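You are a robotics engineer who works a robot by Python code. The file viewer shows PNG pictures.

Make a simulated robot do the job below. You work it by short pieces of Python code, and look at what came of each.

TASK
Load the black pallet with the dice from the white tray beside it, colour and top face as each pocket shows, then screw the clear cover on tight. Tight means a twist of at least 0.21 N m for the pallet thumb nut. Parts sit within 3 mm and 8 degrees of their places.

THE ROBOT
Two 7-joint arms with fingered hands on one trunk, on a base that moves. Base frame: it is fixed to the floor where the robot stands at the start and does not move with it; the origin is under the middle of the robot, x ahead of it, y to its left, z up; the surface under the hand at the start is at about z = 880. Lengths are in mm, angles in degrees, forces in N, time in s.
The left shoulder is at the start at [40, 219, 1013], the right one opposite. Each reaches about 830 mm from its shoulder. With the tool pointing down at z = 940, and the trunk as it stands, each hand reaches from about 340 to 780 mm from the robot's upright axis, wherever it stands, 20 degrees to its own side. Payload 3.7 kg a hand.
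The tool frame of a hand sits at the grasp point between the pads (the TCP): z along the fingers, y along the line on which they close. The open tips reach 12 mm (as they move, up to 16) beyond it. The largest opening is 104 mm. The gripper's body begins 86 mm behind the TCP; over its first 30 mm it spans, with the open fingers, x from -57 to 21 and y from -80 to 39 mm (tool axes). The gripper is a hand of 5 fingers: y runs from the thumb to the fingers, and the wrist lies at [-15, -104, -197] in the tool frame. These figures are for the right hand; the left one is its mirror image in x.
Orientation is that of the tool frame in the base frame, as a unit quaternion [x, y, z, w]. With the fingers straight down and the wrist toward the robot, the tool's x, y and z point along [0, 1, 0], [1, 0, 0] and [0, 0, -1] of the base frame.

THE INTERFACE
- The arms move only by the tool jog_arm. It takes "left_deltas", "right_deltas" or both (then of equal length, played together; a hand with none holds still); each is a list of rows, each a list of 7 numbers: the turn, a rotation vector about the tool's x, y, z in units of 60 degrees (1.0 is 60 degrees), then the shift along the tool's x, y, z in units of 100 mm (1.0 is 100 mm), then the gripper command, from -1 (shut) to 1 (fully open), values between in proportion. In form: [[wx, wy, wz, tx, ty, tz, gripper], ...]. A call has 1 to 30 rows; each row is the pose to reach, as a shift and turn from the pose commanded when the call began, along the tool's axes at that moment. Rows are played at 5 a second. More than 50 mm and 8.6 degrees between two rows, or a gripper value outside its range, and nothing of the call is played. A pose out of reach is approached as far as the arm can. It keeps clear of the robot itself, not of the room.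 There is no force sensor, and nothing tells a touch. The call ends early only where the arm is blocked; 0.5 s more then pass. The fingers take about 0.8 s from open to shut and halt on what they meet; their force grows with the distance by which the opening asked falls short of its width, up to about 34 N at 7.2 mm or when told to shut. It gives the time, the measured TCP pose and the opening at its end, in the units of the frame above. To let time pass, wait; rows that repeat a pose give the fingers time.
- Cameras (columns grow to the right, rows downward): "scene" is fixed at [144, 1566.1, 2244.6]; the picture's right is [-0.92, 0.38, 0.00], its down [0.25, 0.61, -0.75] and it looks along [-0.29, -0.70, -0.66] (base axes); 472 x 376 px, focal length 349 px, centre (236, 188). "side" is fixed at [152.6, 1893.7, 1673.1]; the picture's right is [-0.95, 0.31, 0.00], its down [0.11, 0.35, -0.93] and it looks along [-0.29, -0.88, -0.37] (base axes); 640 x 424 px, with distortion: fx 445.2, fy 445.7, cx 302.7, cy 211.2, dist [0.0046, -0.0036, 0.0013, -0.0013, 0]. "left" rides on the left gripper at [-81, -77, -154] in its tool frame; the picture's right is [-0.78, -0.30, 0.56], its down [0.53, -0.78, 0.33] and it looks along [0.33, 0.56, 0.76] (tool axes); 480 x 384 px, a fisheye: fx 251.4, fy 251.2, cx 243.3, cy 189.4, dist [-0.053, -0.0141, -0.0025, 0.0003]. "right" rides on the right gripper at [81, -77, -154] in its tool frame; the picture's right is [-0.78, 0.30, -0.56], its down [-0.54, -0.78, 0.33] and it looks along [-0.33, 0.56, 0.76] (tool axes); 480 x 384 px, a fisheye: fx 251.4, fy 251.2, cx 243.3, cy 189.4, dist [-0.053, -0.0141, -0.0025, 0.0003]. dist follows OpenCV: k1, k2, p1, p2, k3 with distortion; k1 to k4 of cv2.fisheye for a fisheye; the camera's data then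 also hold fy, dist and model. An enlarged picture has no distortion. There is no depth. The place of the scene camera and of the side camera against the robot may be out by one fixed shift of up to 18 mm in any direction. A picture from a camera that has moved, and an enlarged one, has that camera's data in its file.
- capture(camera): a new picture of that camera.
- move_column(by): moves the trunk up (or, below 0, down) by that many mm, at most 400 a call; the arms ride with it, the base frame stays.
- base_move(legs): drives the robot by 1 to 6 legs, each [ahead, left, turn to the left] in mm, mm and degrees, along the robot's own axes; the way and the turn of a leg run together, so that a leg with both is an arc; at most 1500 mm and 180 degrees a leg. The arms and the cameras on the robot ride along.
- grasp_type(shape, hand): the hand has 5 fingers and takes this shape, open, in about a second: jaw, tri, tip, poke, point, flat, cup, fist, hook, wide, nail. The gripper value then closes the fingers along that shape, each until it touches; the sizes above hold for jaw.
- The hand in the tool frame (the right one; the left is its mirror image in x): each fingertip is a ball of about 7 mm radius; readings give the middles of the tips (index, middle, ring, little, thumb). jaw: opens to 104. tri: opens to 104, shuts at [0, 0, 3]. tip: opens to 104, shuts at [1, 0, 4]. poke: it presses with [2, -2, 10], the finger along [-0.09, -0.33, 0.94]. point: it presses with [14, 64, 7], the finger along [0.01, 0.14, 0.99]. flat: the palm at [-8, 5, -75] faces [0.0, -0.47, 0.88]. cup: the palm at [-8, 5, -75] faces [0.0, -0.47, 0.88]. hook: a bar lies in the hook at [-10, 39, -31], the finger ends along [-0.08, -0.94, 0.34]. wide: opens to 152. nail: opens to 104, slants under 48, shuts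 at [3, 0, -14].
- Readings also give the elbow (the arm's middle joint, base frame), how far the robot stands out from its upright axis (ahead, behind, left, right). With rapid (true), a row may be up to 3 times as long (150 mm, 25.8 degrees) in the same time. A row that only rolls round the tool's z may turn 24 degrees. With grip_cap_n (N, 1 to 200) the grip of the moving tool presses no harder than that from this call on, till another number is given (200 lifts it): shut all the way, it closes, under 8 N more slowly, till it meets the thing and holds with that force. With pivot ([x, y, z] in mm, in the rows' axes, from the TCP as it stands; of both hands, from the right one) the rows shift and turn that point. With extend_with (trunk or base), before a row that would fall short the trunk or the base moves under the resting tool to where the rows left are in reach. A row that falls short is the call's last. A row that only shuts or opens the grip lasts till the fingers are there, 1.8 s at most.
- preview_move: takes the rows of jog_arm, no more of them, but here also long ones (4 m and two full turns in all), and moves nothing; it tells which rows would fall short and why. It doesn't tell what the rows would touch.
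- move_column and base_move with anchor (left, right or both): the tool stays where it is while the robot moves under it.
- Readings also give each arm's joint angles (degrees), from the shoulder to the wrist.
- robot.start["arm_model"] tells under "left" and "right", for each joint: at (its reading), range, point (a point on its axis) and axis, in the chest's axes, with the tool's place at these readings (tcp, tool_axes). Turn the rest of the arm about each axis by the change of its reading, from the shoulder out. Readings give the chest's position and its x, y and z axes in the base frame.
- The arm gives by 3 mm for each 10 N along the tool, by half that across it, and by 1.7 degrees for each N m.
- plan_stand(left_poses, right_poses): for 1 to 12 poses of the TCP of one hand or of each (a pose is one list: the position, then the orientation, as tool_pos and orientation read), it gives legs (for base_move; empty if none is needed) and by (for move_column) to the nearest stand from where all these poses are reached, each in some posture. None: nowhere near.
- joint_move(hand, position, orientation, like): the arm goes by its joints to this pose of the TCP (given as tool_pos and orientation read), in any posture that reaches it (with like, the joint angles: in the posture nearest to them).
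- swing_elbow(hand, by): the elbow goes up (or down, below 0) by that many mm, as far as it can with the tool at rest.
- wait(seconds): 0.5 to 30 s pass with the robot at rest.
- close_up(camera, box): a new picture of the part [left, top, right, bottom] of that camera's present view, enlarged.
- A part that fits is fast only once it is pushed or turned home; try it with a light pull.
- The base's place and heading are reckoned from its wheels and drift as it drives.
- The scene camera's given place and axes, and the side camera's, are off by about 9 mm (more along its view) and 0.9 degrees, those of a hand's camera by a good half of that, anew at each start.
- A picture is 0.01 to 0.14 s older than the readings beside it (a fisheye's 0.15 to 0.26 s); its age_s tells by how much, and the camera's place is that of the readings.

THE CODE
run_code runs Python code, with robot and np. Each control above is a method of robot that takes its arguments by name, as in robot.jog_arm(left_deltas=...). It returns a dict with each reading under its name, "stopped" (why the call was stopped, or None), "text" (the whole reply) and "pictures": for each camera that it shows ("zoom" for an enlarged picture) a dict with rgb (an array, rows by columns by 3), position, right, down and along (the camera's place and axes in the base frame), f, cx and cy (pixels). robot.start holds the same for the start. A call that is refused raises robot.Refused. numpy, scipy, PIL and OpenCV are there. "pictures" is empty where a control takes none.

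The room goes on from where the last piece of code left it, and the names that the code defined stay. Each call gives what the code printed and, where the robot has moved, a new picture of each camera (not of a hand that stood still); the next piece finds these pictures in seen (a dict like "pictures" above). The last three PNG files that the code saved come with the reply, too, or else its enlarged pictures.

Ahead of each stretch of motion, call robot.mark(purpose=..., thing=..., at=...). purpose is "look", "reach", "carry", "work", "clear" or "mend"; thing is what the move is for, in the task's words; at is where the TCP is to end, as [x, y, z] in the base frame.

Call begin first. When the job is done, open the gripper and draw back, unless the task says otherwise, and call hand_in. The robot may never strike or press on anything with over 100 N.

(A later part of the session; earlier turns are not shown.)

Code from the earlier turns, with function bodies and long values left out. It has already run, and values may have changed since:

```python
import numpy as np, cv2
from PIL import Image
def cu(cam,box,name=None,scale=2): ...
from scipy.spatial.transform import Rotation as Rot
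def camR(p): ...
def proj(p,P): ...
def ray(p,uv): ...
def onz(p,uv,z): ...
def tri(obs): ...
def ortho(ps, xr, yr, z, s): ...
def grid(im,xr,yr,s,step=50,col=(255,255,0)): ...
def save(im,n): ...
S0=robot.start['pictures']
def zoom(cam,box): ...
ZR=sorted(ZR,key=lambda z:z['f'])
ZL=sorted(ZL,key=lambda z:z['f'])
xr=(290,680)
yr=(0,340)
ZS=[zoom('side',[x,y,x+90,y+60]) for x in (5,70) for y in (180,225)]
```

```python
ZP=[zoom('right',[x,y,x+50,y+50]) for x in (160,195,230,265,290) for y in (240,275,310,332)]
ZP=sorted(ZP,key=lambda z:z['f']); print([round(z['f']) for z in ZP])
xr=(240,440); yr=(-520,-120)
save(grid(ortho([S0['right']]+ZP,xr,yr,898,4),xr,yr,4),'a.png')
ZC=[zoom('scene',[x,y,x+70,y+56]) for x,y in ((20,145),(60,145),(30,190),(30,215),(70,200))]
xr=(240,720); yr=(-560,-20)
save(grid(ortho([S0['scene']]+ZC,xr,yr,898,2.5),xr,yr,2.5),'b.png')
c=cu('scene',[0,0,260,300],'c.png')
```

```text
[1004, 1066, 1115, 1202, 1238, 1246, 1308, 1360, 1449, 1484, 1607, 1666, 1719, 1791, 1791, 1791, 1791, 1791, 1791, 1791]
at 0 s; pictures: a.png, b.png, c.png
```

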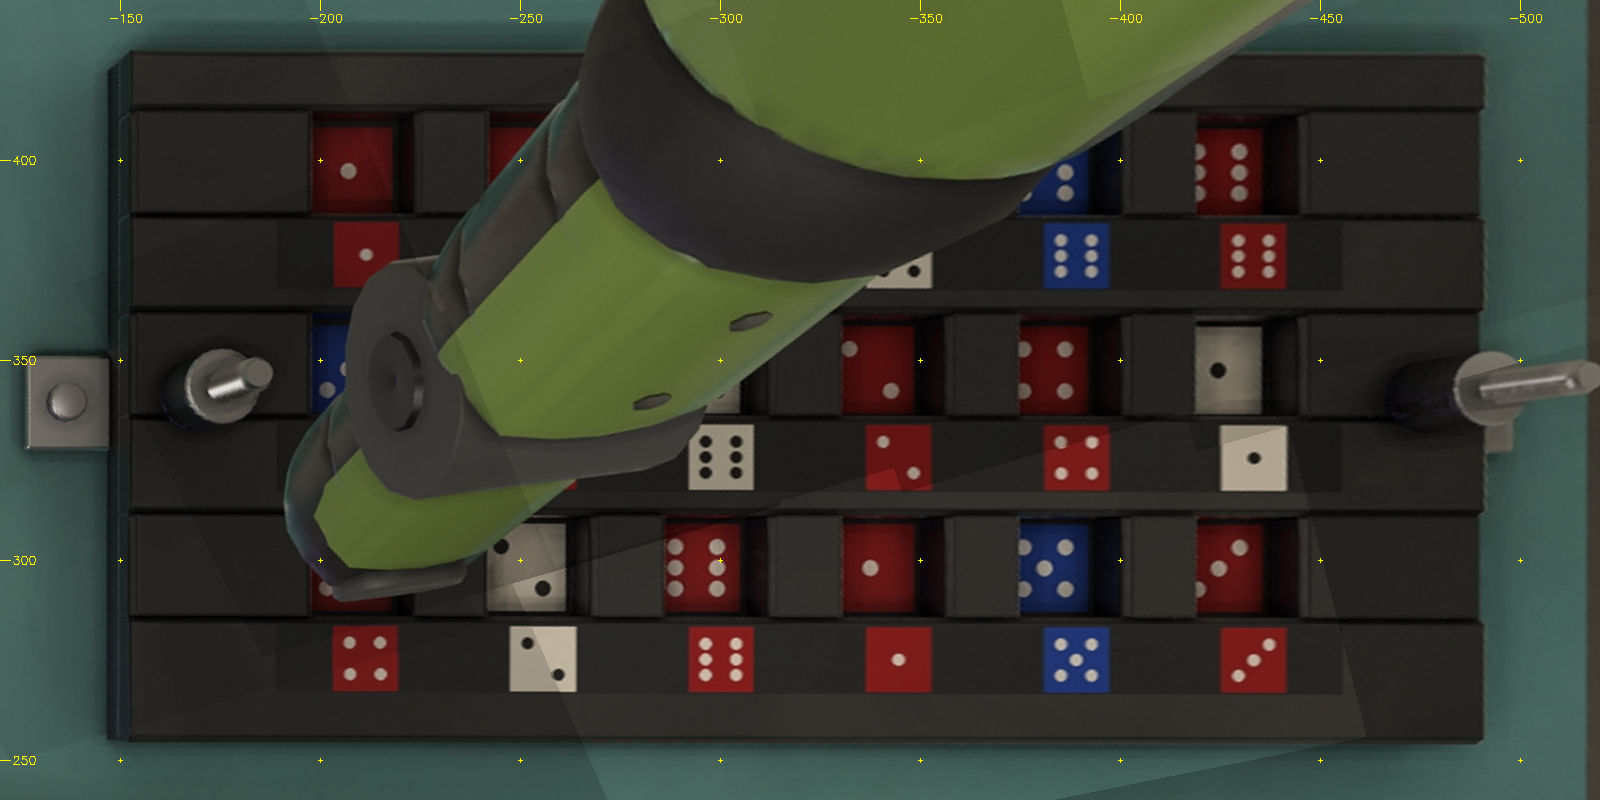

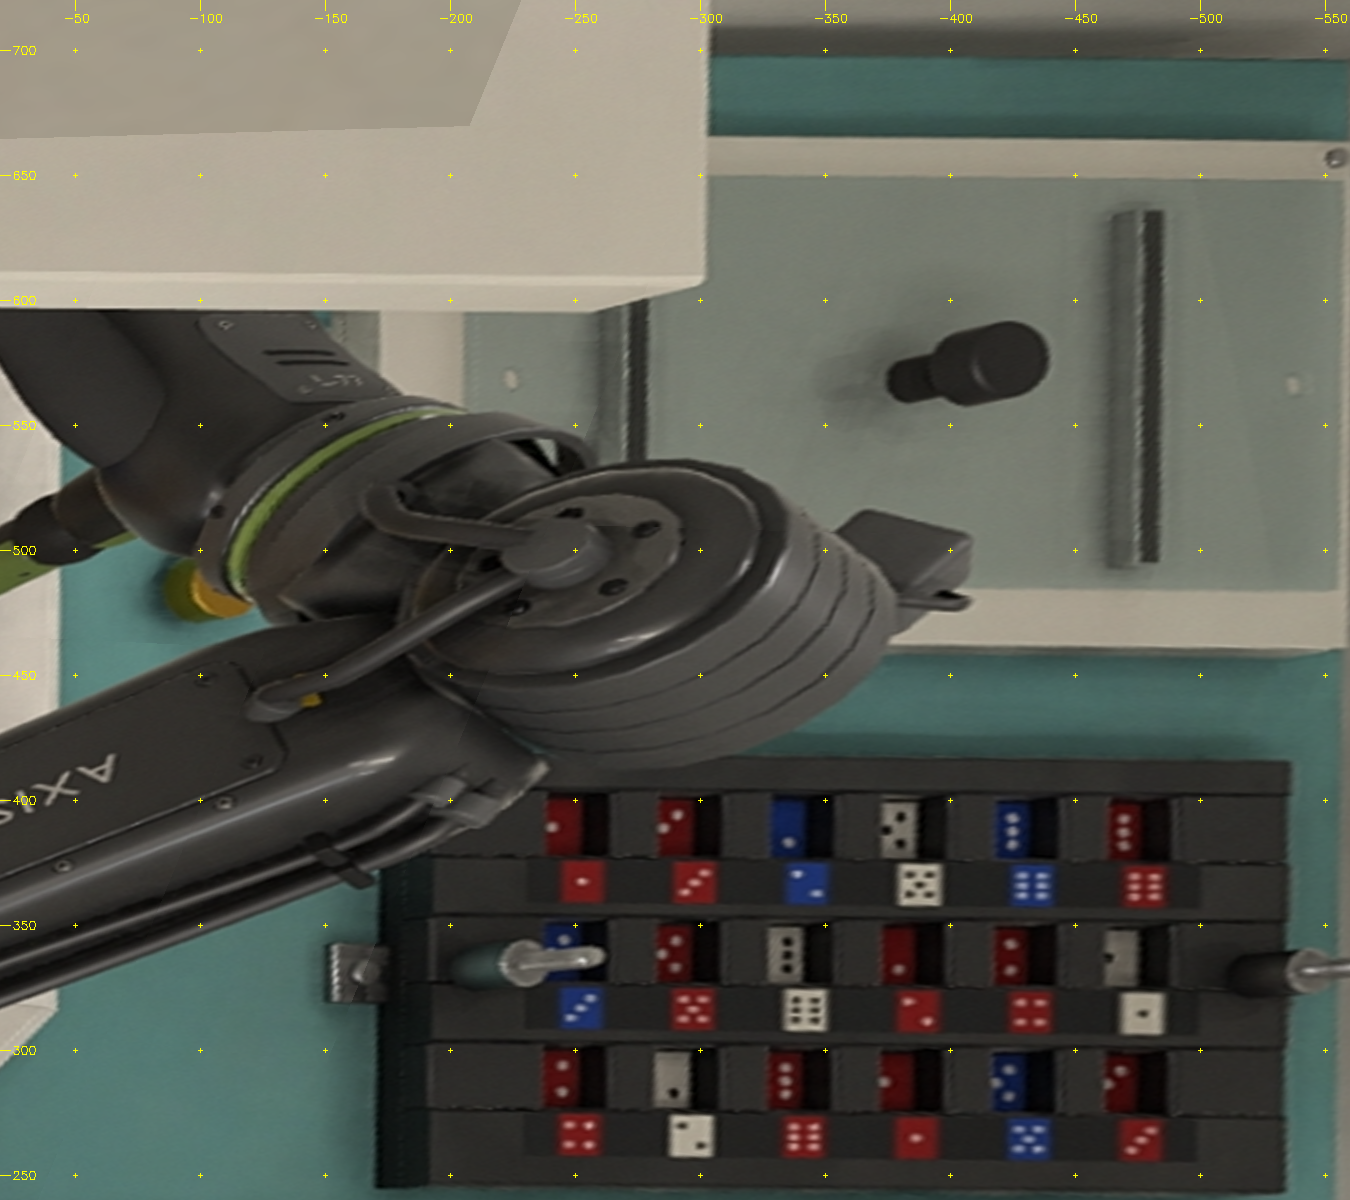

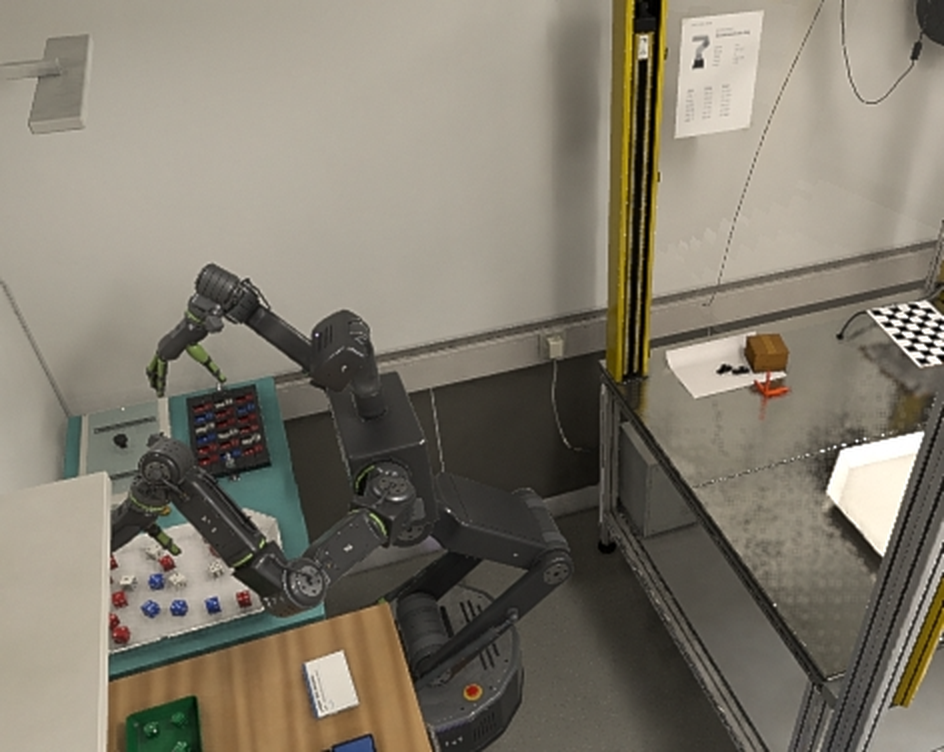

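```python
print('floor line',onz(c,[[560/2,517/2],[595/2,508/2]],0))
d=ray(c,[[35/2,345/2],[2/2,282/2]]); t=(705-c['position'][0])/d[:,0]; print('corner',c['position']+d*t[:,None])
print('shelf',tri([(S0['scene'],[44,189]),(S0['side'],[50,122])]))
print('wood corner',tri([(S0['scene'],[155,240]),(S0['side'],[187,258])]))
print('table corner',tri([(S0['scene'],[109,151]),(S0['side'],[150,187])]))
# right view of the wall
xr=(-300,750); yr=(-1100,400)
save(grid(ortho([S0['right']],xr,yr,0,0.8),xr,yr,0.8,100),'a.png')
b=cu('side',[0,80,300,420],'b.png')
```

```text
floor line [[-635.57371242 -625.81467898    0.        ]
 [-773.57920189 -621.05031923    0.        ]]
corner [[ 705.         -616.38343079 1083.13441028]
 [ 705.         -601.72760406 1261.24607374]]
shelf (array([ 425.81331746,  467.21000886, 1445.32331701]), [np.float64(12.781578293887387), np.float64(12.781578293887137)])
wood corner (array([ 91.93907026, 353.25746939, 904.1677789 ]), [np.float64(10.827866821889248), np.float64(10.827866821889263)])
table corner (array([ 209.63214367, -491.74116743,  928.00350525]), [np.float64(15.605339936780574), np.float64(15.60533993678059)])
at 0 s; pictures: a.png, b.png
```

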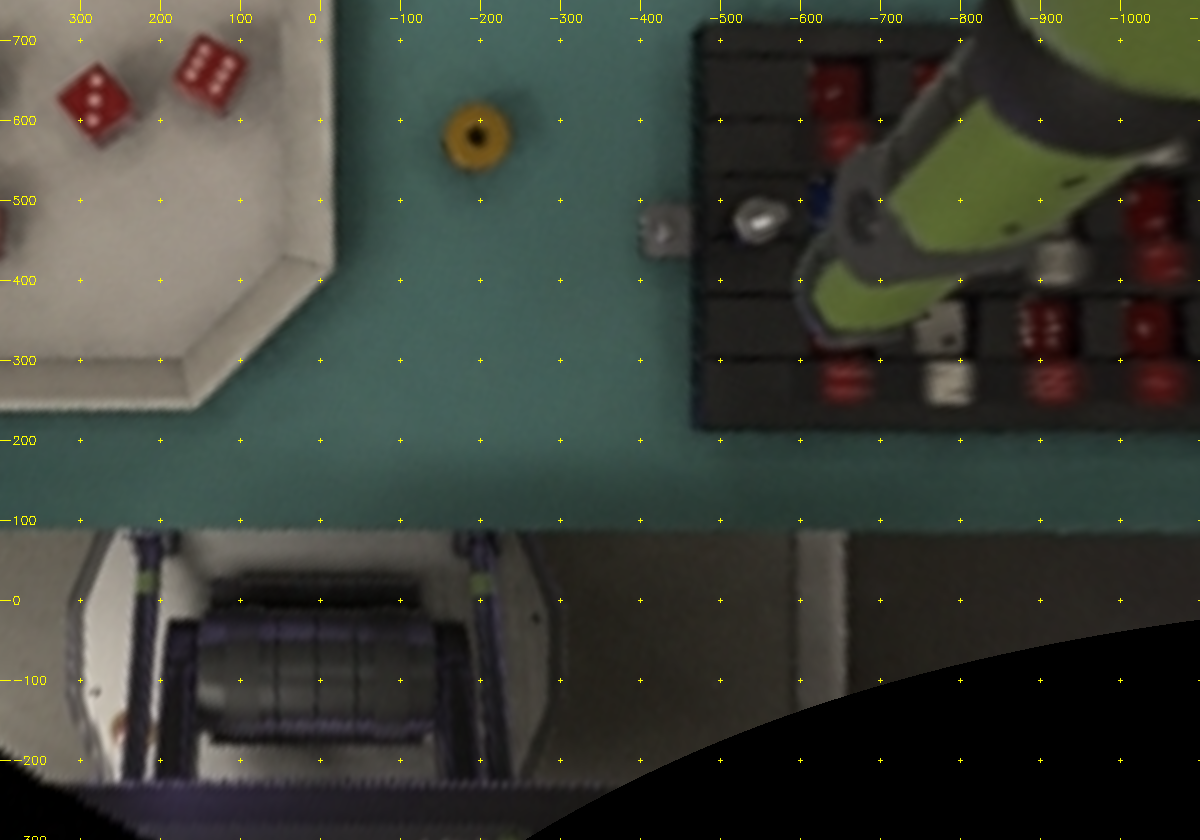

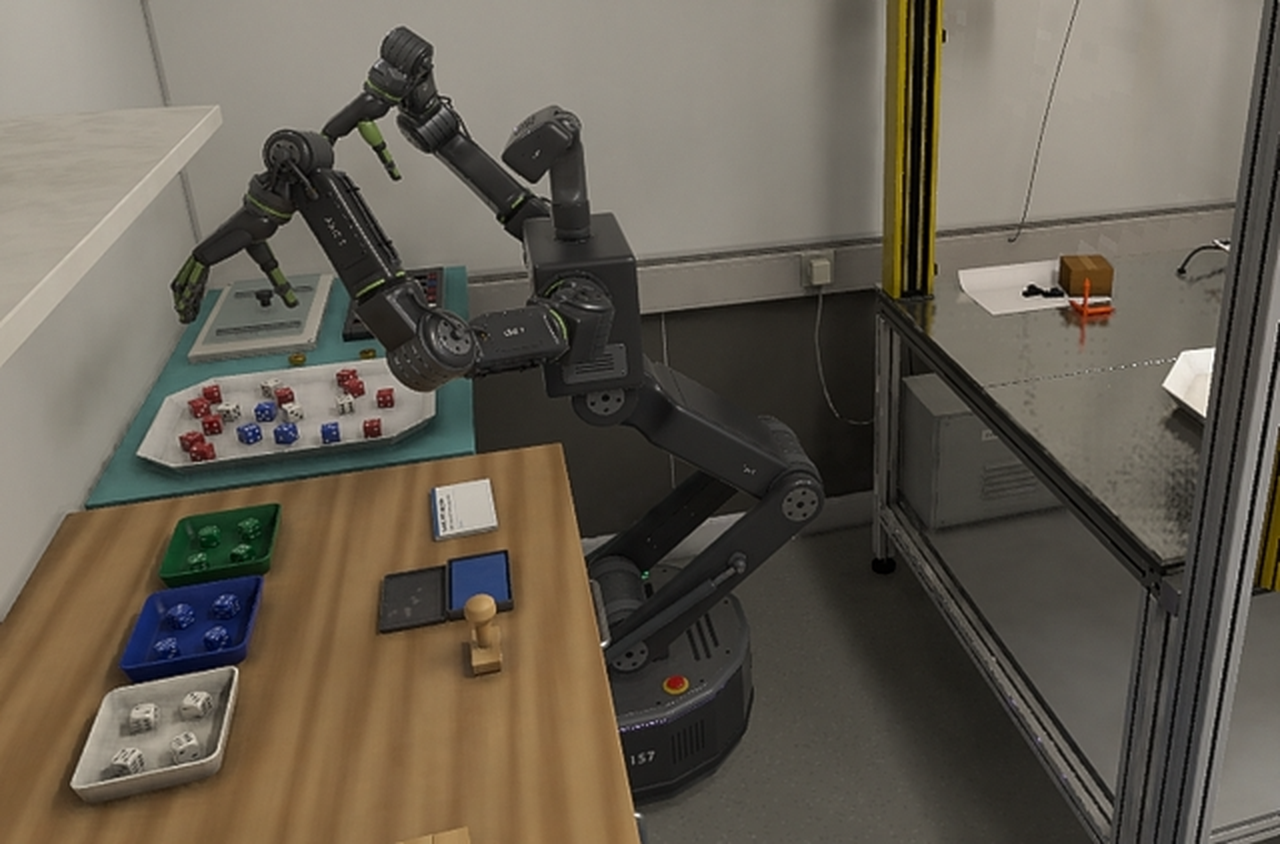

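```python
from scipy.optimize import least_squares
AM=robot.start['arm_model']
def fk(q,side='right',full=False):
    m=AM[side]; R=np.eye(3); t=np.zeros(3); pts=[]
    for i in range(7):
        a=np.array(m['axis'][i]); a=a/np.linalg.norm(a); p=np.array(m['point'][i])
        pts.append(R@p+t)
        Ri=Rot.from_rotvec(a*np.radians(q[i]-m['at'][i])).as_matrix()
        t=R@(p-Ri@p)+t; R=R@Ri
    P=R@np.array(m['tcp'])+t; T=R@np.array(m['tool_axes']).T
    return (P,T,np.array(pts)) if full else (P,T)
R0=np.array([[0,1,0],[1,0,0],[0,0,-1]],float).T
def Rz(a): return Rot.from_euler('z',a,degrees=True).as_matrix()
def Ry(a): return Rot.from_euler('y',a,degrees=True).as_matrix()
def Rx(a): return Rot.from_euler('x',a,degrees=True).as_matrix()
def ori(yaw,tilt=0,pitch=0):
    # yaw: direction of tool y from base x; tilt>0: index (+x) side goes down
    return Rz(yaw)@R0@Rx(pitch)@Ry(-tilt)
print(ori(0,45)[:,0], ori(0,45)[:,2])
lim=np.array(AM['right']['range'])
def ik(P,R,chest=(0.7,1.8,1011.9),head=0,q0=None,side='right',w=0.02):
    Pc=Rz(-head)@(np.array(P,float)-np.array(chest)); Rc=Rz(-head)@R
    lim=np.array(AM[side]['range']); q0=np.array(AM[side]['at'] if q0 is None else q0,float); q0=np.clip(q0,lim[:,0]+.5,lim[:,1]-.5)
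    def f(q):
        p,T=fk(q,side); return np.r_[p-Pc,Rot.from_matrix(T@Rc.T).as_rotvec()*200,(q-q0)*w]
    s=least_squares(f,q0,bounds=(lim[:,0],lim[:,1]),max_nfev=60)
    e=np.linalg.norm(s.fun[:6]); pts=fk(s.x,side,True)[2]
    return s.x,e,(Rz(head)@pts.T).T+chest
for up in (0,100,200):
    ch=(0.7,1.8,1011.9+up); print('up',up)
    for nm,P,yaws in [('near-left',(298,-212,900),(-90,-45,0,45,90)),('near-right',(298,-437,900),(-90,-45,0,45)),('far-right',(400,-437,900),(-90,0,45)),('r2',(583,274,900),(-12,35,78)),('r4',(603,229,900),(-45,45,135)),('r1',(585,176,900),(2,92)),('r4b',(354,266,900),(0,90)),('cover',(580,-325,940),(0,))]:
        out=[]
        for y in yaws:
            q,e,pts=ik(P,ori(y),ch); out.append('%d: e%.1f el%s'%(y,e,np.round(pts[3]).astype(int)))
        print(' ',nm,out)
```

```text
[ 0.          0.70710678 -0.70710678] [ 0.         -0.70710678 -0.70710678]
up 0
  near-left ['-90: e0.0 el[ 250 -387 1181]', '-45: e14.8 el[ 247 -435 1119]', '0: e34.6 el[ 173 -505 1045]', '45: e0.7 el[  77 -534 1028]', '90: e69.6 el[ 244 -422  879]']
  near-right ['-90: e24.0 el[  90 -522 1093]', '-45: e0.0 el[  -8 -532  988]', '0: e0.0 el[ -50 -516  947]', '45: e101.7 el[  37 -524  926]']
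  far-right ['-90: e0.0 el[ 151 -508 1081]', '0: e0.0 el[  30 -536 1006]', '45: e0.0 el[ 107 -419 1249]']
  r2 ['-12: e66.9 el[ 320  -76 1059]', '35: e30.4 el[ 320  -76 1057]', '78: e83.1 el[ 335 -116 1067]']
  r4 ['-45: e84.7 el[ 319  -76 1061]', '45: e15.1 el[ 320  -76 1057]', '135: e102.6 el[ 320  -85 1077]']
  r1 ['2: e0.0 el[ 323  -89 1076]', '92: e111.0 el[ 344 -207 1103]']
  r4b ['0: e25.9 el[ 304  -76 1116]', '90: e17.9 el[ 343 -136 1056]']
  cover ['0: e0.0 el[ 226 -472 1057]']
up 100
  near-left ['-90: e0.0 el[ 299 -388 1181]', '-45: e27.0 el[ 283 -416 1161]', '0: e51.2 el[ 167 -507 1149]', '45: e11.5 el[  70 -535 1113]', '90: e85.1 el[ 188 -472 1233]']
  near-right ['-90: e0.0 el[  71 -535 1113]', '-45: e0.0 el[ -37 -526 1086]', '0: e0.0 el[ -92 -501 1049]', '45: e0.0 el[  59 -455 1323]']
  far-right ['-90: e0.0 el[ 156 -514 1123]', '0: e0.0 el[  14 -535 1100]', '45: e0.1 el[ 133 -458 1299]']
  r2 ['-12: e65.4 el[ 323  -76 1094]', '35: e28.3 el[ 323  -76 1096]', '78: e77.6 el[ 336 -106 1130]']
  r4 ['-45: e82.6 el[ 323  -76 1100]', '45: e11.5 el[ 324  -76 1104]', '135: e102.8 el[ 327  -84 1128]']
  r1 ['2: e0.0 el[ 332  -94 1124]', '92: e100.8 el[ 347 -184 1183]']
  r4b ['0: e27.9 el[ 323  -76 1092]', '90: e13.3 el[ 345 -133 1138]']
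  cover ['0: e0.0 el[ 218 -481 1126]']
up 200
  near-left ['-90: e0.0 el[ 301 -393 1164]', '-45: e6.0 el[ 272 -427 1153]', '0: e30.8 el[ 184 -501 1199]', '45: e0.0 el[  91 -532 1198]', '90: e64.3 el[ 200 -489 1259]']
  near-right ['-90: e0.0 el[  94 -531 1201]', '-45: e0.0 el[ -12 -532 1199]', '0: e0.0 el[ -81 -511 1184]', '45: e0.1 el[  82 -503 1347]']
  far-right ['-90: e0.0 el[ 171 -507 1196]', '0: e0.0 el[  35 -536 1203]', '45: e0.1 el[ 162 -487 1331]']
  r2 ['-12: e71.0 el[ 311  -76 1130]', '35: e35.3 el[ 313  -76 1136]', '78: e78.3 el[ 329  -89 1184]']
  r4 ['-45: e87.7 el[ 314  -76 1139]', '45: e18.8 el[ 316  -76 1147]', '135: e113.8 el[ 328  -90 1178]']
  r1 ['2: e0.0 el[ 321  -79 1166]', '92: e94.4 el[ 349 -152 1242]']
  r4b ['0: e24.4 el[ 289  -76 1076]', '90: e11.6 el[ 339 -113 1211]']
  cover ['0: e0.0 el[ 223 -478 1194]']
at 0 s; pictures: none, as the robot has not moved
```

```python
def zero_model(side='right'):
    m=AM[side]; R=np.eye(3); t=np.zeros(3); A=[];Pp=[]
    for i in range(7):
        a=np.array(m['axis'][i]); a=a/np.linalg.norm(a); p=np.array(m['point'][i])
        A.append(R@a); Pp.append(R@p+t)
        Ri=Rot.from_rotvec(a*np.radians(-m['at'][i])).as_matrix(); t=R@(p-Ri@p)+t; R=R@Ri
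    return np.array(A),np.array(Pp),R@np.array(m['tcp'])+t,R@np.array(m['tool_axes']).T
A0,P0,T0p,T0R=zero_model()
np.set_printoptions(precision=3,suppress=True,linewidth=160)
print(A0,P0,T0p,T0R,sep='\n')
```

```text
[[ 0.    -1.    -0.001]
 [-1.     0.    -0.001]
 [ 0.001  0.001 -1.   ]
 [ 0.    -1.    -0.001]
 [ 0.001  0.001 -1.   ]
 [ 0.    -1.    -0.001]
 [ 0.001  0.001 -1.   ]]
[[  38.9   -151.7      0.5  ]
 [  38.883 -220.3      0.442]
 [  38.998 -220.128  -94.628]
 [  59.23  -219.937 -316.68 ]
 [  39.303 -219.858 -410.374]
 [  39.553 -219.684 -609.474]
 [  39.607 -219.62  -664.454]]
[   4.54  -204.455 -829.903]
[[-0.     0.799 -0.601]
 [ 1.     0.001  0.001]
 [ 0.001 -0.601 -0.799]]
at 0 s; pictures: none, as the robot has not moved
```

```python
SH=np.array([38.9,-220.3,0.44]); UE=np.array([20.,0,-317.1]); FW=np.array([-20.,0,-292.8])
WT=T0R.T@(P0[5]-T0p); print(WT)
q4s=np.linspace(2,144,600); dq4=np.array([np.linalg.norm(UE+Ry(-a)@FW) for a in q4s]); i0=dq4.argmax(); print(q4s[i0],dq4.max(),dq4[-1])
PSI=np.radians(np.arange(-180,180,4.))
def aik(P,R,chest,head,branch=1):
    Hh=Rz(-head); Pc=Hh@(np.array(P,float)-chest); Rc=Hh@R
    W=Pc+Rc@WT; v=W-SH; d=np.linalg.norm(v)
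    if d>dq4.max()-0.5 or d<dq4[-1]: return None
    q4=np.interp(d,dq4[i0:][::-1],q4s[i0:][::-1]); w0=UE+Ry(-q4)@FW
    u=v/d; a=w0/np.linalg.norm(w0); b=np.array([0,1.,0]); F0=np.c_[a,b,np.cross(a,b)]
    n1=np.cross(u,[0,0,1.]); n1/=np.linalg.norm(n1); n2=np.cross(u,n1)
    B=np.cos(PSI)[:,None]*n1+np.sin(PSI)[:,None]*n2
    F=np.stack([np.broadcast_to(u,B.shape),B,np.cross(u,B)],2); Rs=F@F0.T
    e=-Rot.from_matrix(Rs).as_euler('YXZ',degrees=True)
    e2=np.c_[e[:,0]+180,180-e[:,1],e[:,2]+180]; e2=(e2+180)%360-180
    Rw=np.transpose(Rs@Ry(-q4),(0,2,1))@(Rc@T0R.T)
    w=-Rot.from_matrix(Rw).as_euler('ZYZ',degrees=True)
    if branch==1: w=np.c_[w[:,0]+180,-w[:,1],w[:,2]+180]; w=(w+180)%360-180
    Q=np.c_[e,np.full(len(e),q4),w]; Q2=np.c_[e2,np.full(len(e),q4),w]
    mg=lambda Q: np.minimum(Q-lim[:,0],lim[:,1]-Q).min(1)
    m1,m2=mg(Q),mg(Q2); Q=np.where((m1>=m2)[:,None],Q,Q2); m=np.maximum(m1,m2)
    E=(SH+Rs@UE)@Hh+chest
    return Q,m,E,Hh.T@W+chest
import warnings; warnings.filterwarnings('ignore')
Q,m,E,W=aik(robot.start['right_tool_pos'],Rot.from_quat(robot.start['right_orientation']).as_matrix(),np.array([0.7,1.8,1011.9]),0)
i=np.linalg.norm(E-robot.start['right_elbow'],axis=1).argmin(); print(Q[i],E[i],m[i])
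def marg(P,R,chest,head,ywall=-505,branch=1):
    r=aik(P,R,chest,head,branch)
    if r is None: return -99
    Q,m,E,W=r; ok=(E[:,1]>ywall)&(E[:,2]>1010)&(W[1]>-530)
    return m[ok].max() if ok.any() else -99
def span(P,chest,head,tilt=0,th=4):
    ys=np.arange(-180,180,10); ok=np.array([marg(P,ori(y,tilt),chest,head)>th for y in ys]); return ys[ok]
def fmt(ys):
    if len(ys)==0: return '-'
    s=np.split(ys,np.where(np.diff(ys)>10)[0]+1); return ','.join('%d..%d'%(a[0],a[-1]) for a in s)
pts={'nl':(298,-212,900),'nr':(298,-437,900),'fr':(400,-437,900),'fl':(400,-212,900),'r2':(583,274,900),'r4':(603,229,900),'r4b':(354,266,900),'r3':(605,60,900),'r1n':(340,158,900),'r6':(404,55,900)}
for (bx,by,h) in [(0,0,0),(0,60,0),(0,60,15),(-40,60,25),(-60,60,35),(-60,100,30)]:
  for up in (0,100,200):
    ch=np.array([bx,by,1012.+up]); print((bx,by,h,up),{k:fmt(span(P,ch,h)) for k,P in pts.items()})
```

```text
[ -15.014 -104.472 -197.249]
7.452420701168614 611.2122595707298 227.68764793252248
[ 135.048   22.586  -66.832   89.928  -81.543  116.178 -109.114] [ 245.876 -323.312 1230.095] -1.1780914993084934
(0, 0, 0, 0) {'nl': '-180..-70,60..170', 'nr': '-180..50,120..170', 'fr': '-180..50,120..170', 'fl': '-180..170', 'r2': '-', 'r4': '-', 'r4b': '40..110', 'r3': '-40..80', 'r1n': '-20..170', 'r6': '-180..-160,-90..170'}
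(0, 0, 0, 100) {'nl': '-180..-80,70..170', 'nr': '-180..-80,-20..50,120..170', 'fr': '-180..50,120..170', 'fl': '-180..170', 'r2': '-', 'r4': '-', 'r4b': '40..110', 'r3': '-40..90', 'r1n': '-10..170', 'r6': '-180..170'}
(0, 0, 0, 200) {'nl': '-180..-70,50..170', 'nr': '-180..50,120..170', 'fr': '-180..50,120..170', 'fl': '-180..170', 'r2': '-', 'r4': '-', 'r4b': '40..110', 'r3': '-40..80', 'r1n': '-20..170', 'r6': '-180..170'}
(0, 60, 0, 0) {'nl': '-180..-90,50..170', 'nr': '-180..50,120..170', 'fr': '-180..50,120..170', 'fl': '-180..170', 'r2': '-', 'r4': '20..40,60..60', 'r4b': '10..140', 'r3': '-60..90', 'r1n': '-180..-150,-60..170', 'r6': '-180..170'}
(0, 60, 0, 100) {'nl': '-180..-90,50..170', 'nr': '-180..50,120..170', 'fr': '-180..50,120..170', 'fl': '-180..170', 'r2': '-', 'r4': '10..40,60..60', 'r4b': '10..150', 'r3': '-60..90', 'r1n': '-180..-140,-50..170', 'r6': '-180..170'}
(0, 60, 0, 200) {'nl': '-180..-80,40..170', 'nr': '-180..50,120..170', 'fr': '-180..50,120..170', 'fl': '-180..170', 'r2': '-', 'r4': '20..40', 'r4b': '10..140', 'r3': '-60..90', 'r1n': '-180..-140,-50..170', 'r6': '-180..170'}
(0, 60, 15, 0) {'nl': '-180..-120,60..170', 'nr': '-180..50,120..170', 'fr': '-180..50,120..170', 'fl': '-180..-60,20..170', 'r2': '-20..90', 'r4': '-40..90', 'r4b': '-180..-160,-40..170', 'r3': '-90..40,60..130', 'r1n': '-180..170', 'r6': '-180..170'}
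(0, 60, 15, 100) {'nl': '-180..-130,70..170', 'nr': '-180..50,120..170', 'fr': '-180..50,120..170', 'fl': '-180..-70,30..170', 'r2': '-20..50,70..100', 'r4': '-40..100', 'r4b': '-180..-160,-40..170', 'r3': '-100..130', 'r1n': '-180..170', 'r6': '-180..70,90..170'}
(0, 60, 15, 200) {'nl': '-180..-110,60..170', 'nr': '-180..50,120..170', 'fr': '-180..50,120..170', 'fl': '-180..-50,10..170', 'r2': '-20..90', 'r4': '-30..90', 'r4b': '-180..-160,-40..170', 'r3': '-100..120', 'r1n': '-180..170', 'r6': '-180..170'}
(-40, 60, 25, 0) {'nl': '-180..-120,50..170', 'nr': '-180..50,120..170', 'fr': '-180..50,120..170', 'fl': '-180..-50,10..170', 'r2': '-30..90', 'r4': '-40..100', 'r4b': '-180..-150,-80..170', 'r3': '-100..120', 'r1n': '-180..170', 'r6': '-180..170'}
(-40, 60, 25, 100) {'nl': '-180..-120,60..170', 'nr': '-180..50,120..170', 'fr': '-180..50,120..170', 'fl': '-180..-70,20..170', 'r2': '-40..50,70..100', 'r4': '-50..100', 'r4b': '-180..170', 'r3': '-110..130', 'r1n': '-180..170', 'r6': '-180..170'}
(-40, 60, 25, 200) {'nl': '-180..-110,50..170', 'nr': '-180..50,120..170', 'fr': '-180..50,120..170', 'fl': '-180..170', 'r2': '-30..90', 'r4': '-40..90', 'r4b': '-180..170', 'r3': '-100..120', 'r1n': '-180..170', 'r6': '-180..170'}
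(-60, 60, 35, 0) {'nl': '-180..-120,50..170', 'nr': '-180..50,120..170', 'fr': '-180..50,120..170', 'fl': '-180..-60,0..170', 'r2': '-50..110', 'r4': '-60..110', 'r4b': '-180..170', 'r3': '-110..130', 'r1n': '-180..170', 'r6': '-180..170'}
(-60, 60, 35, 100) {'nl': '-180..-130,50..170', 'nr': '-180..50,120..170', 'fr': '-180..50,120..170', 'fl': '-180..-70,10..170', 'r2': '-50..50,70..110', 'r4': '-60..110', 'r4b': '-180..170', 'r3': '-120..140', 'r1n': '-180..30,50..170', 'r6': '-180..-10,40..170'}
(-60, 60, 35, 200) {'nl': '-180..-110,40..170', 'nr': '-180..50,120..170', 'fr': '-180..50,120..170', 'fl': '-180..-40,-20..170', 'r2': '-40..100', 'r4': '-50..100', 'r4b': '-180..170', 'r3': '-110..130', 'r1n': '-180..170', 'r6': '-180..170'}
(-60, 100, 30, 0) {'nl': '-180..-110,30..170', 'nr': '-180..50,120..170', 'fr': '-180..50,160..170', 'fl': '-180..170', 'r2': '-50..50,70..110', 'r4': '-60..100', 'r4b': '-180..170', 'r3': '-110..130', 'r1n': '-180..170', 'r6': '-180..170'}
(-60, 100, 30, 100) {'nl': '-180..-120,40..170', 'nr': '-180..50,120..170', 'fr': '-180..50,120..170', 'fl': '-180..-50,-10..170', 'r2': '-60..50,70..110', 'r4': '-60..110', 'r4b': '-180..170', 'r3': '-120..130', 'r1n': '-180..10,60..170', 'r6': '-180..-10,40..170'}
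(-60, 100, 30, 200) {'nl': '-180..-100,20..170', 'nr': '-180..50,120..170', 'fr': '-180..50,120..170', 'fl': '-180..170', 'r2': '-50..100', 'r4': '-60..100', 'r4b': '-180..170', 'r3': '-110..120', 'r1n': '-180..170', 'r6': '-180..170'}
at 0 s; pictures: none, as the robot has not moved
```

```python
print('cell legs',onz(S0['scene'],[[243,220],[307,336],[323,361]],0))
req=[((298,-212,900),0,0),((298,-435,900),0,0),((400,-435,900),0,0),((400,-212,900),0,0),((298,-435,900),-90,0),((349,-435,900),-90,0),
((583,274,900),-12,0),((603,229,900),45,0),((354,266,900),0,0),((605,60,900),13,0),((340,158,900),0,0),((413,260,900),0,0),((580,-325,950),0,0),((348,-325,990),0,0),
((348,-170,930),0,0),((348,-170,930),60,0),((348,-170,930),-40,0),((348,-475,930),0,0),((348,-475,930),-110,0),
((349,-256,900),0,45),((298,-301,900),0,45),((400,-301,900),0,45)]
res=[]
for h in (15,25,35,45):
  for sx in (-20,10,40):
    for sy in (-150,-120,-90,-60):
      for up in (0,100,200):
        b=np.array([sx,sy,0])-Rz(h)@np.array([38.9,-220.3,0]); ch=np.array([b[0],b[1],1012.+up])
        ms=[marg(P,ori(y,t),ch,h) for P,y,t in req]
        res.append((min(ms),np.mean(ms),h,sx,sy,up,np.round(b[:2]),int(np.argmin(ms))))
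res.sort(key=lambda r:-r[0])
for r in res[:25]: print(r)
print([r for r in res if r[5]==0][:5])
```

```text
cell legs [[-733.935 -395.672    0.   ]
 [-706.52   733.773    0.   ]
 [-715.103  910.37     0.   ]]
(np.float64(4.385442089949947), np.float64(27.488762489659795), 15, -20, -60, 100, array([-115.,  143.]), 20)
(np.float64(4.385442089949947), np.float64(28.156504428131132), 25, -20, -60, 100, array([-148.,  123.]), 20)
(np.float64(4.385442089949947), np.float64(28.372940166213166), 35, -20, -60, 100, array([-178.,   98.]), 20)
(np.float64(4.385442089949947), np.float64(27.38754145362161), 45, -20, -60, 100, array([-203.,   68.]), 20)
(np.float64(3.3544574334338506), np.float64(26.449157309642565), 25, -20, -60, 0, array([-148.,  123.]), 20)
(np.float64(3.354457433433822), np.float64(26.383775452223492), 15, -20, -60, 0, array([-115.,  143.]), 20)
(np.float64(3.354457433433822), np.float64(25.615555473012616), 35, -20, -60, 0, array([-178.,   98.]), 20)
(np.float64(3.354457433433822), np.float64(24.86430713857428), 45, -20, -60, 0, array([-203.,   68.]), 20)
(np.float64(0.6803032415265875), np.float64(26.356400582930622), 45, 10, -90, 200, array([-173.,   38.]), 20)
(np.float64(0.6803032415265307), np.float64(25.592802406257988), 35, 10, -90, 200, array([-148.,   68.]), 20)
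(np.float64(0.6549125074868698), np.float64(25.277004532563126), 25, 10, -90, 200, array([-118.,   93.]), 20)
(np.float64(0.1283586277595532), np.float64(23.802764946733667), 15, 10, -90, 200, array([-85., 113.]), 20)
(np.float64(-0.9846838773660807), np.float64(24.275403370297045), 45, 40, -90, 200, array([-143.,   38.]), 20)
(np.float64(-0.9846838773661375), np.float64(23.356802296832715), 35, 40, -90, 200, array([-118.,   68.]), 20)
(np.float64(-1.0415176214149255), np.float64(22.723164232123285), 25, 40, -90, 200, array([-88.,  93.]), 20)
(np.float64(-1.207549710963832), np.float64(21.20021683890956), 15, 40, -90, 200, array([-55., 113.]), 20)
(np.float64(-5.523034872385267), np.float64(25.46440168240122), 15, 10, -60, 200, array([-85., 143.]), 20)
(np.float64(-5.523034872385267), np.float64(26.39905861573139), 35, 10, -60, 200, array([-148.,   98.]), 20)
(np.float64(-5.523034872385267), np.float64(27.378650096423133), 45, 10, -60, 200, array([-173.,   68.]), 20)
(np.float64(-5.523034872385324), np.float64(25.85409811716364), 25, 10, -60, 200, array([-118.,  123.]), 20)
(np.float64(-7.361935683057709), np.float64(22.886194621107396), 15, 40, -60, 200, array([-55., 143.]), 20)
(np.float64(-7.361935683057709), np.float64(23.428278652233598), 25, 40, -60, 200, array([-88., 123.]), 20)
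(np.float64(-7.361935683057709), np.float64(24.076252136697306), 35, 40, -60, 200, array([-118.,   98.]), 20)
(np.float64(-7.361935683057709), np.float64(24.969742306501335), 45, 40, -60, 200, array([-143.,   68.]), 20)
(-99, np.float64(7.230604160217175), 15, -20, -150, 0, array([-115.,   53.]), 6)
[(np.float64(3.3544574334338506), np.float64(26.449157309642565), 25, -20, -60, 0, array([-148.,  123.]), 20), (np.float64(3.354457433433822), np.float64(26.383775452223492), 15, -20, -60, 0, array([-115.,  143.]), 20), (np.float64(3.354457433433822), np.float64(25.615555473012616), 35, -20, -60, 0, array([-178.,   98.]), 20), (np.float64(3.354457433433822), np.float64(24.86430713857428), 45, -20, -60, 0, array([-203.,   68.]), 20), (-99, np.float64(7.230604160217175), 15, -20, -150, 0, array([-115.,   53.]), 6)]
at 0 s; pictures: none, as the robot has not moved
```

```python
robot.mark(purpose='reach',thing='dice in the white tray',at=[404,55,900])
r=robot.grasp_type(shape='tip',hand='right'); print(r['text'])
ST=r
a=cu('scene',[52,98,112,170],'a.png')
b=cu('side',[80,85,150,160],'b.png')
```

```text
time: 0.9
left_tool_pos: [479.5, 337.2, 1137.8]
left_orientation: [0.707, 0.707, -0.002, 0.0]
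left_finger_gap: 103.6
left_shape: jaw
left_fingertips: [[-5.7, 57.7, 3.0], [10.7, 59.3, 4.2], [28.9, 60.2, 0.3], [43.9, 56.4, -18.7], [0.9, -58.2, 1.9]]
left_joint angles: [107.2, 49.1, -47.1, 83.3, 72.5, -115.2, 25.5]
left_elbow: [249.9, 448.5, 1088.2]
right_tool_pos: [354.2, -67.7, 1200.6]
right_orientation: [0.707, 0.707, -0.002, -0.001]
right_finger_gap: 103.1
right_shape: tip
right_fingertips: [[0.4, 57.8, 3.3], [-8.2, -3.2, -42.9], [-25.0, -8.1, -49.8], [-36.5, -8.2, -55.9], [-0.2, -59.6, 2.6]]
right_joint angles: [136.2, 23.0, -68.1, 90.1, -80.4, 115.3, -109.1]
right_elbow: [242.6, -326.0, 1235.1]
trunk travel left (down, up): [-250.0, 221.0]
robot x, y, heading: [-0.8, 2.5, 0.0]
stands out: [555.0, 419.0, 526.0, 398.0]
chest position: [0.7, 1.8, 1011.9]
chest axes: [[1.0, 0.0, -0.0011], [0.0, 1.0, -0.0011], [0.0011, 0.0011, 1.0]]
at 1 s; pictures: scene, side, a.png, b.png
```

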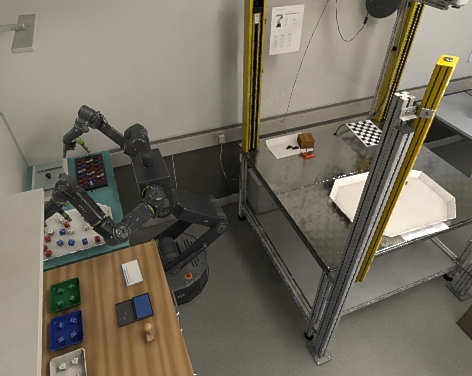

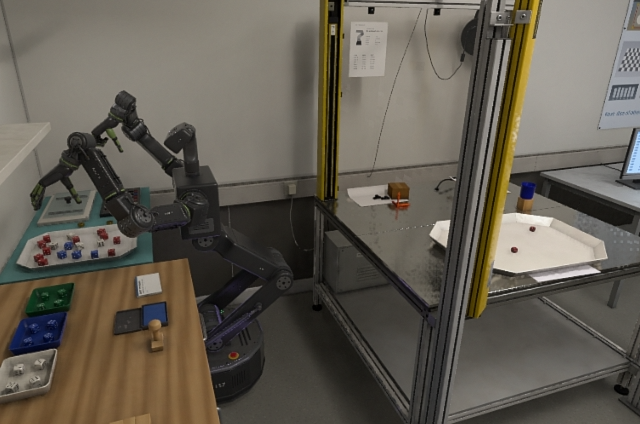

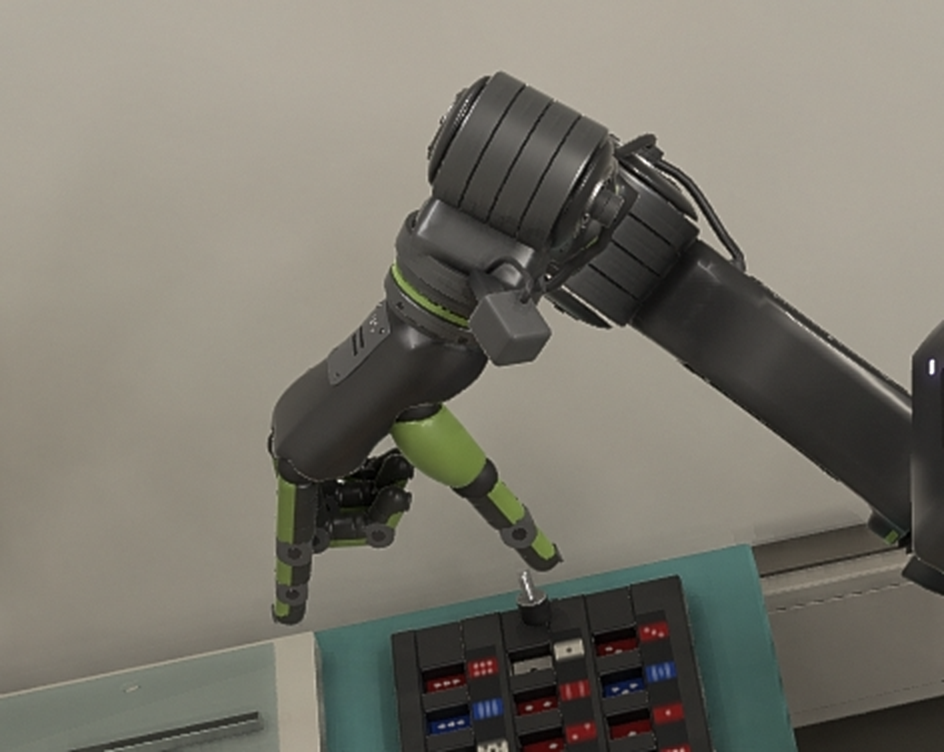

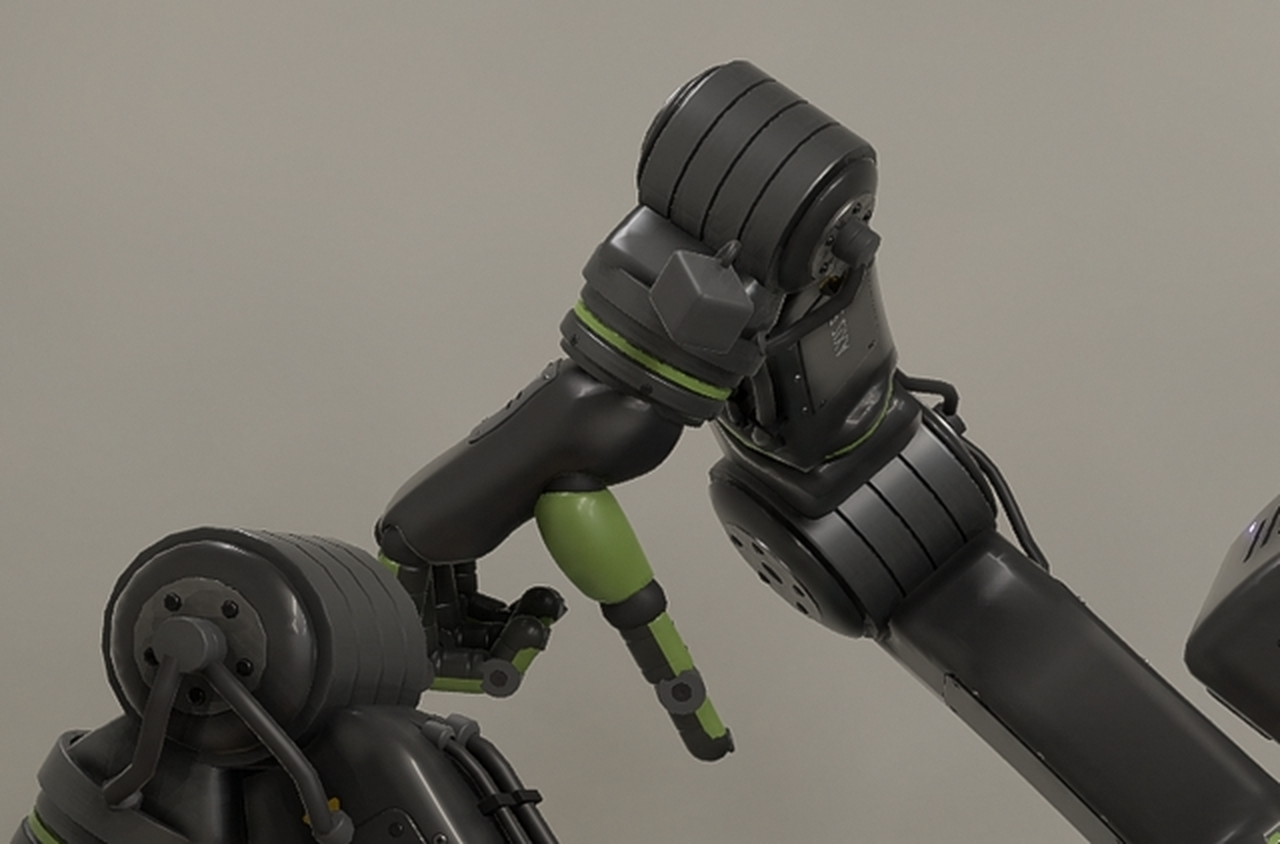

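```python
robot.mark(purpose='reach',thing='dice in the white tray (one stand for tray and pallet)',at=[404,55,960])
r=robot.base_move(legs=[[-124,139,30]]); print(r['text'])
r=robot.move_column(by=150,anchor='right'); print(r['text'])
ST=r
```

```text
time: 3.2
left_tool_pos: [92.0, 636.1, 1136.8]
left_orientation: [0.499, 0.867, -0.001, 0.001]
left_finger_gap: 103.8
left_shape: jaw
left_fingertips: [[-5.7, 57.7, 3.0], [10.7, 59.3, 4.2], [28.9, 60.2, 0.3], [43.9, 56.4, -18.7], [0.9, -58.2, 1.9]]
left_joint angles: [107.1, 49.2, -47.0, 83.5, 72.6, -115.2, 25.7]
left_elbow: [-161.9, 619.4, 1088.0]
right_tool_pos: [187.0, 222.5, 1201.5]
right_orientation: [0.499, 0.867, -0.001, 0.001]
right_finger_gap: 103.9
right_shape: tip
right_fingertips: [[0.5, 57.9, 1.9], [-8.7, -3.1, -47.6], [-24.1, -6.9, -55.2], [-35.9, -8.4, -61.7], [0.0, -60.1, 1.4]]
right_joint angles: [136.3, 23.0, -68.1, 90.1, -80.4, 115.3, -109.1]
right_elbow: [220.1, -54.7, 1234.1]
trunk travel left (down, up): [-250.0, 221.0]
robot x, y, heading: [-152.0, 102.9, 30.0]
stands out: [554.0, 419.0, 527.0, 397.0]
chest position: [-153.4, 107.3, 1013.6]
chest axes: [[0.8659, 0.5002, -0.0007], [-0.5002, 0.8659, -0.0017], [-0.0003, 0.0019, 1.0]]
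time: 5.9
left_tool_pos: [94.0, 636.3, 1285.7]
left_orientation: [0.499, 0.867, -0.002, 0.001]
left_finger_gap: 103.8
left_shape: jaw
left_fingertips: [[-5.7, 57.7, 3.0], [10.7, 59.3, 4.2], [28.9, 60.2, 0.3], [43.9, 56.4, -18.7], [0.9, -58.2, 1.9]]
left_joint angles: [107.4, 49.2, -47.2, 83.3, 72.7, -115.3, 25.6]
left_elbow: [-167.2, 618.3, 1238.0]
right_tool_pos: [187.6, 224.6, 1199.9]
right_orientation: [0.5, 0.866, -0.002, 0.0]
right_finger_gap: 103.9
right_shape: tip
right_fingertips: [[0.5, 57.9, 1.9], [-8.7, -3.1, -47.6], [-24.1, -6.9, -55.2], [-35.9, -8.4, -61.7], [0.0, -60.1, 1.4]]
right_joint angles: [123.3, 30.8, -72.8, 119.3, -85.0, 104.9, -91.3]
right_elbow: [268.2, -74.6, 1322.2]
trunk travel left (down, up): [-400.0, 71.0]
robot x, y, heading: [-152.0, 102.9, 30.0]
stands out: [555.0, 345.0, 526.0, 432.0]
chest position: [-150.1, 106.7, 1161.3]
chest axes: [[0.866, 0.5001, -0.0019], [-0.5001, 0.866, -0.001], [0.0011, 0.0018, 1.0]]
at 6 s; pictures: scene, right, left, side
```

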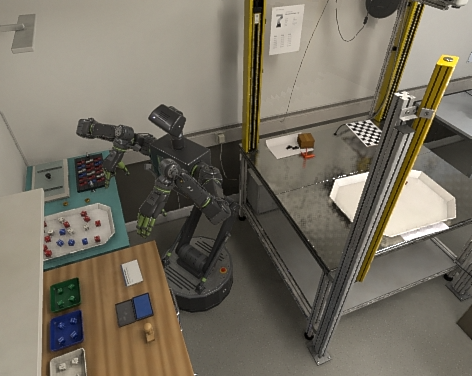

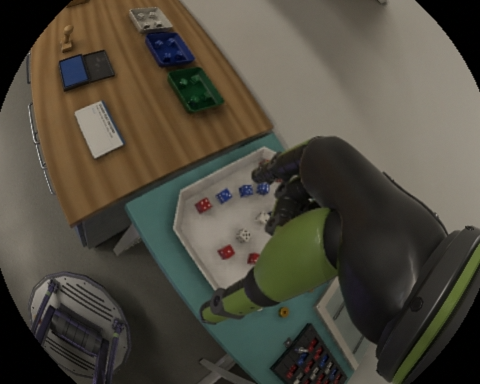

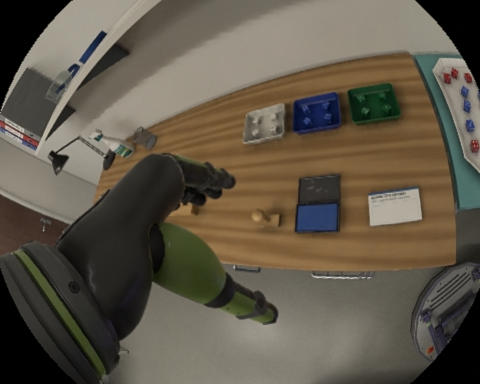

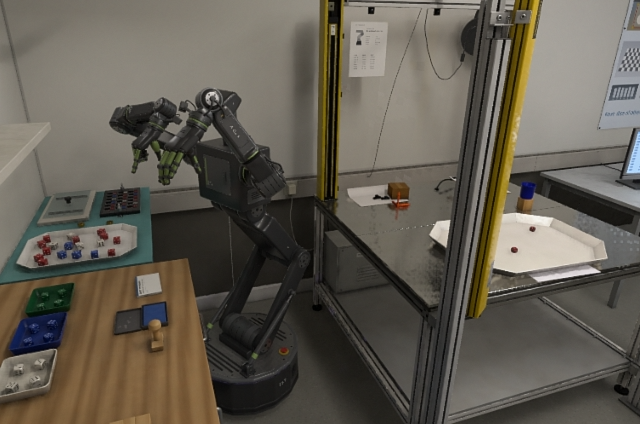

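```python
import time
def pose(r=None):
    r=r or ST
    return np.array(r['right_tool_pos'],float),Rot.from_quat(r['right_orientation']).as_matrix()
def zoom_at(cam,base,P,half):
    uv=proj(base,P)[0]; h,w=base['rgb'].shape[:2]
    hy=half if cam in('right','left') else half*h/w
    x0=np.clip(uv[0]-half,0,w-2*half); y0=np.clip(uv[1]-hy,0,h-2*hy)
    return zoom(cam,[x0,y0,x0+2*half,y0+2*hy])
B={k:seen[k] for k in seen}
ZSC=[zoom_at('scene',B['scene'],P,39) for P in [(345,-325,898),(570,-325,900),(440,160,900),(540,160,900),(440,-60,890)]]
ZSI=[zoom_at('side',B['side'],P,53) for P in [(345,-325,898),(570,-325,900),(400,160,900),(540,160,900),(440,-60,890)]]
ZR1=[zoom_at('right',B['right'],P,35) for P in [(345,-220,898),(345,-330,898),(345,-430,898),(370,250,906),(350,140,906),(480,240,906),(420,150,906),(380,-57,890)]]
print([round(z['f']) for z in ZSC+ZSI+ZR1])
save(cv2.resize(np.hstack([ZSC[0]['rgb'],ZSC[1]['rgb']]),None,fx=1.7,fy=1.7,interpolation=cv2.INTER_CUBIC),'a.png')
save(cv2.resize(np.vstack([ZSI[0]['rgb'][100:330],ZSI[1]['rgb'][100:330]]),None,fx=2,fy=2,interpolation=cv2.INTER_CUBIC),'b.png')
xr=(240,440); yr=(-520,-120)
save(grid(ortho([B['right']]+ZR1[:3],xr,yr,898,4),xr,yr,4),'c.png')
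print(ST['right_tool_pos'],ST['right_orientation'],B['right']['position'],B['right']['along'])
```

```text
[2109, 2109, 2109, 2109, 2109, 2690, 2690, 2690, 2693, 2690, 783, 729, 690, 1656, 1549, 1692, 1622, 1148]
[187.6, 224.6, 1199.9] [0.5, 0.866, -0.002, 0.0] [  81.3  255.7 1354.4] [ 0.646 -0.015 -0.763]
at 6 s; pictures: a.png, b.png, c.png
```

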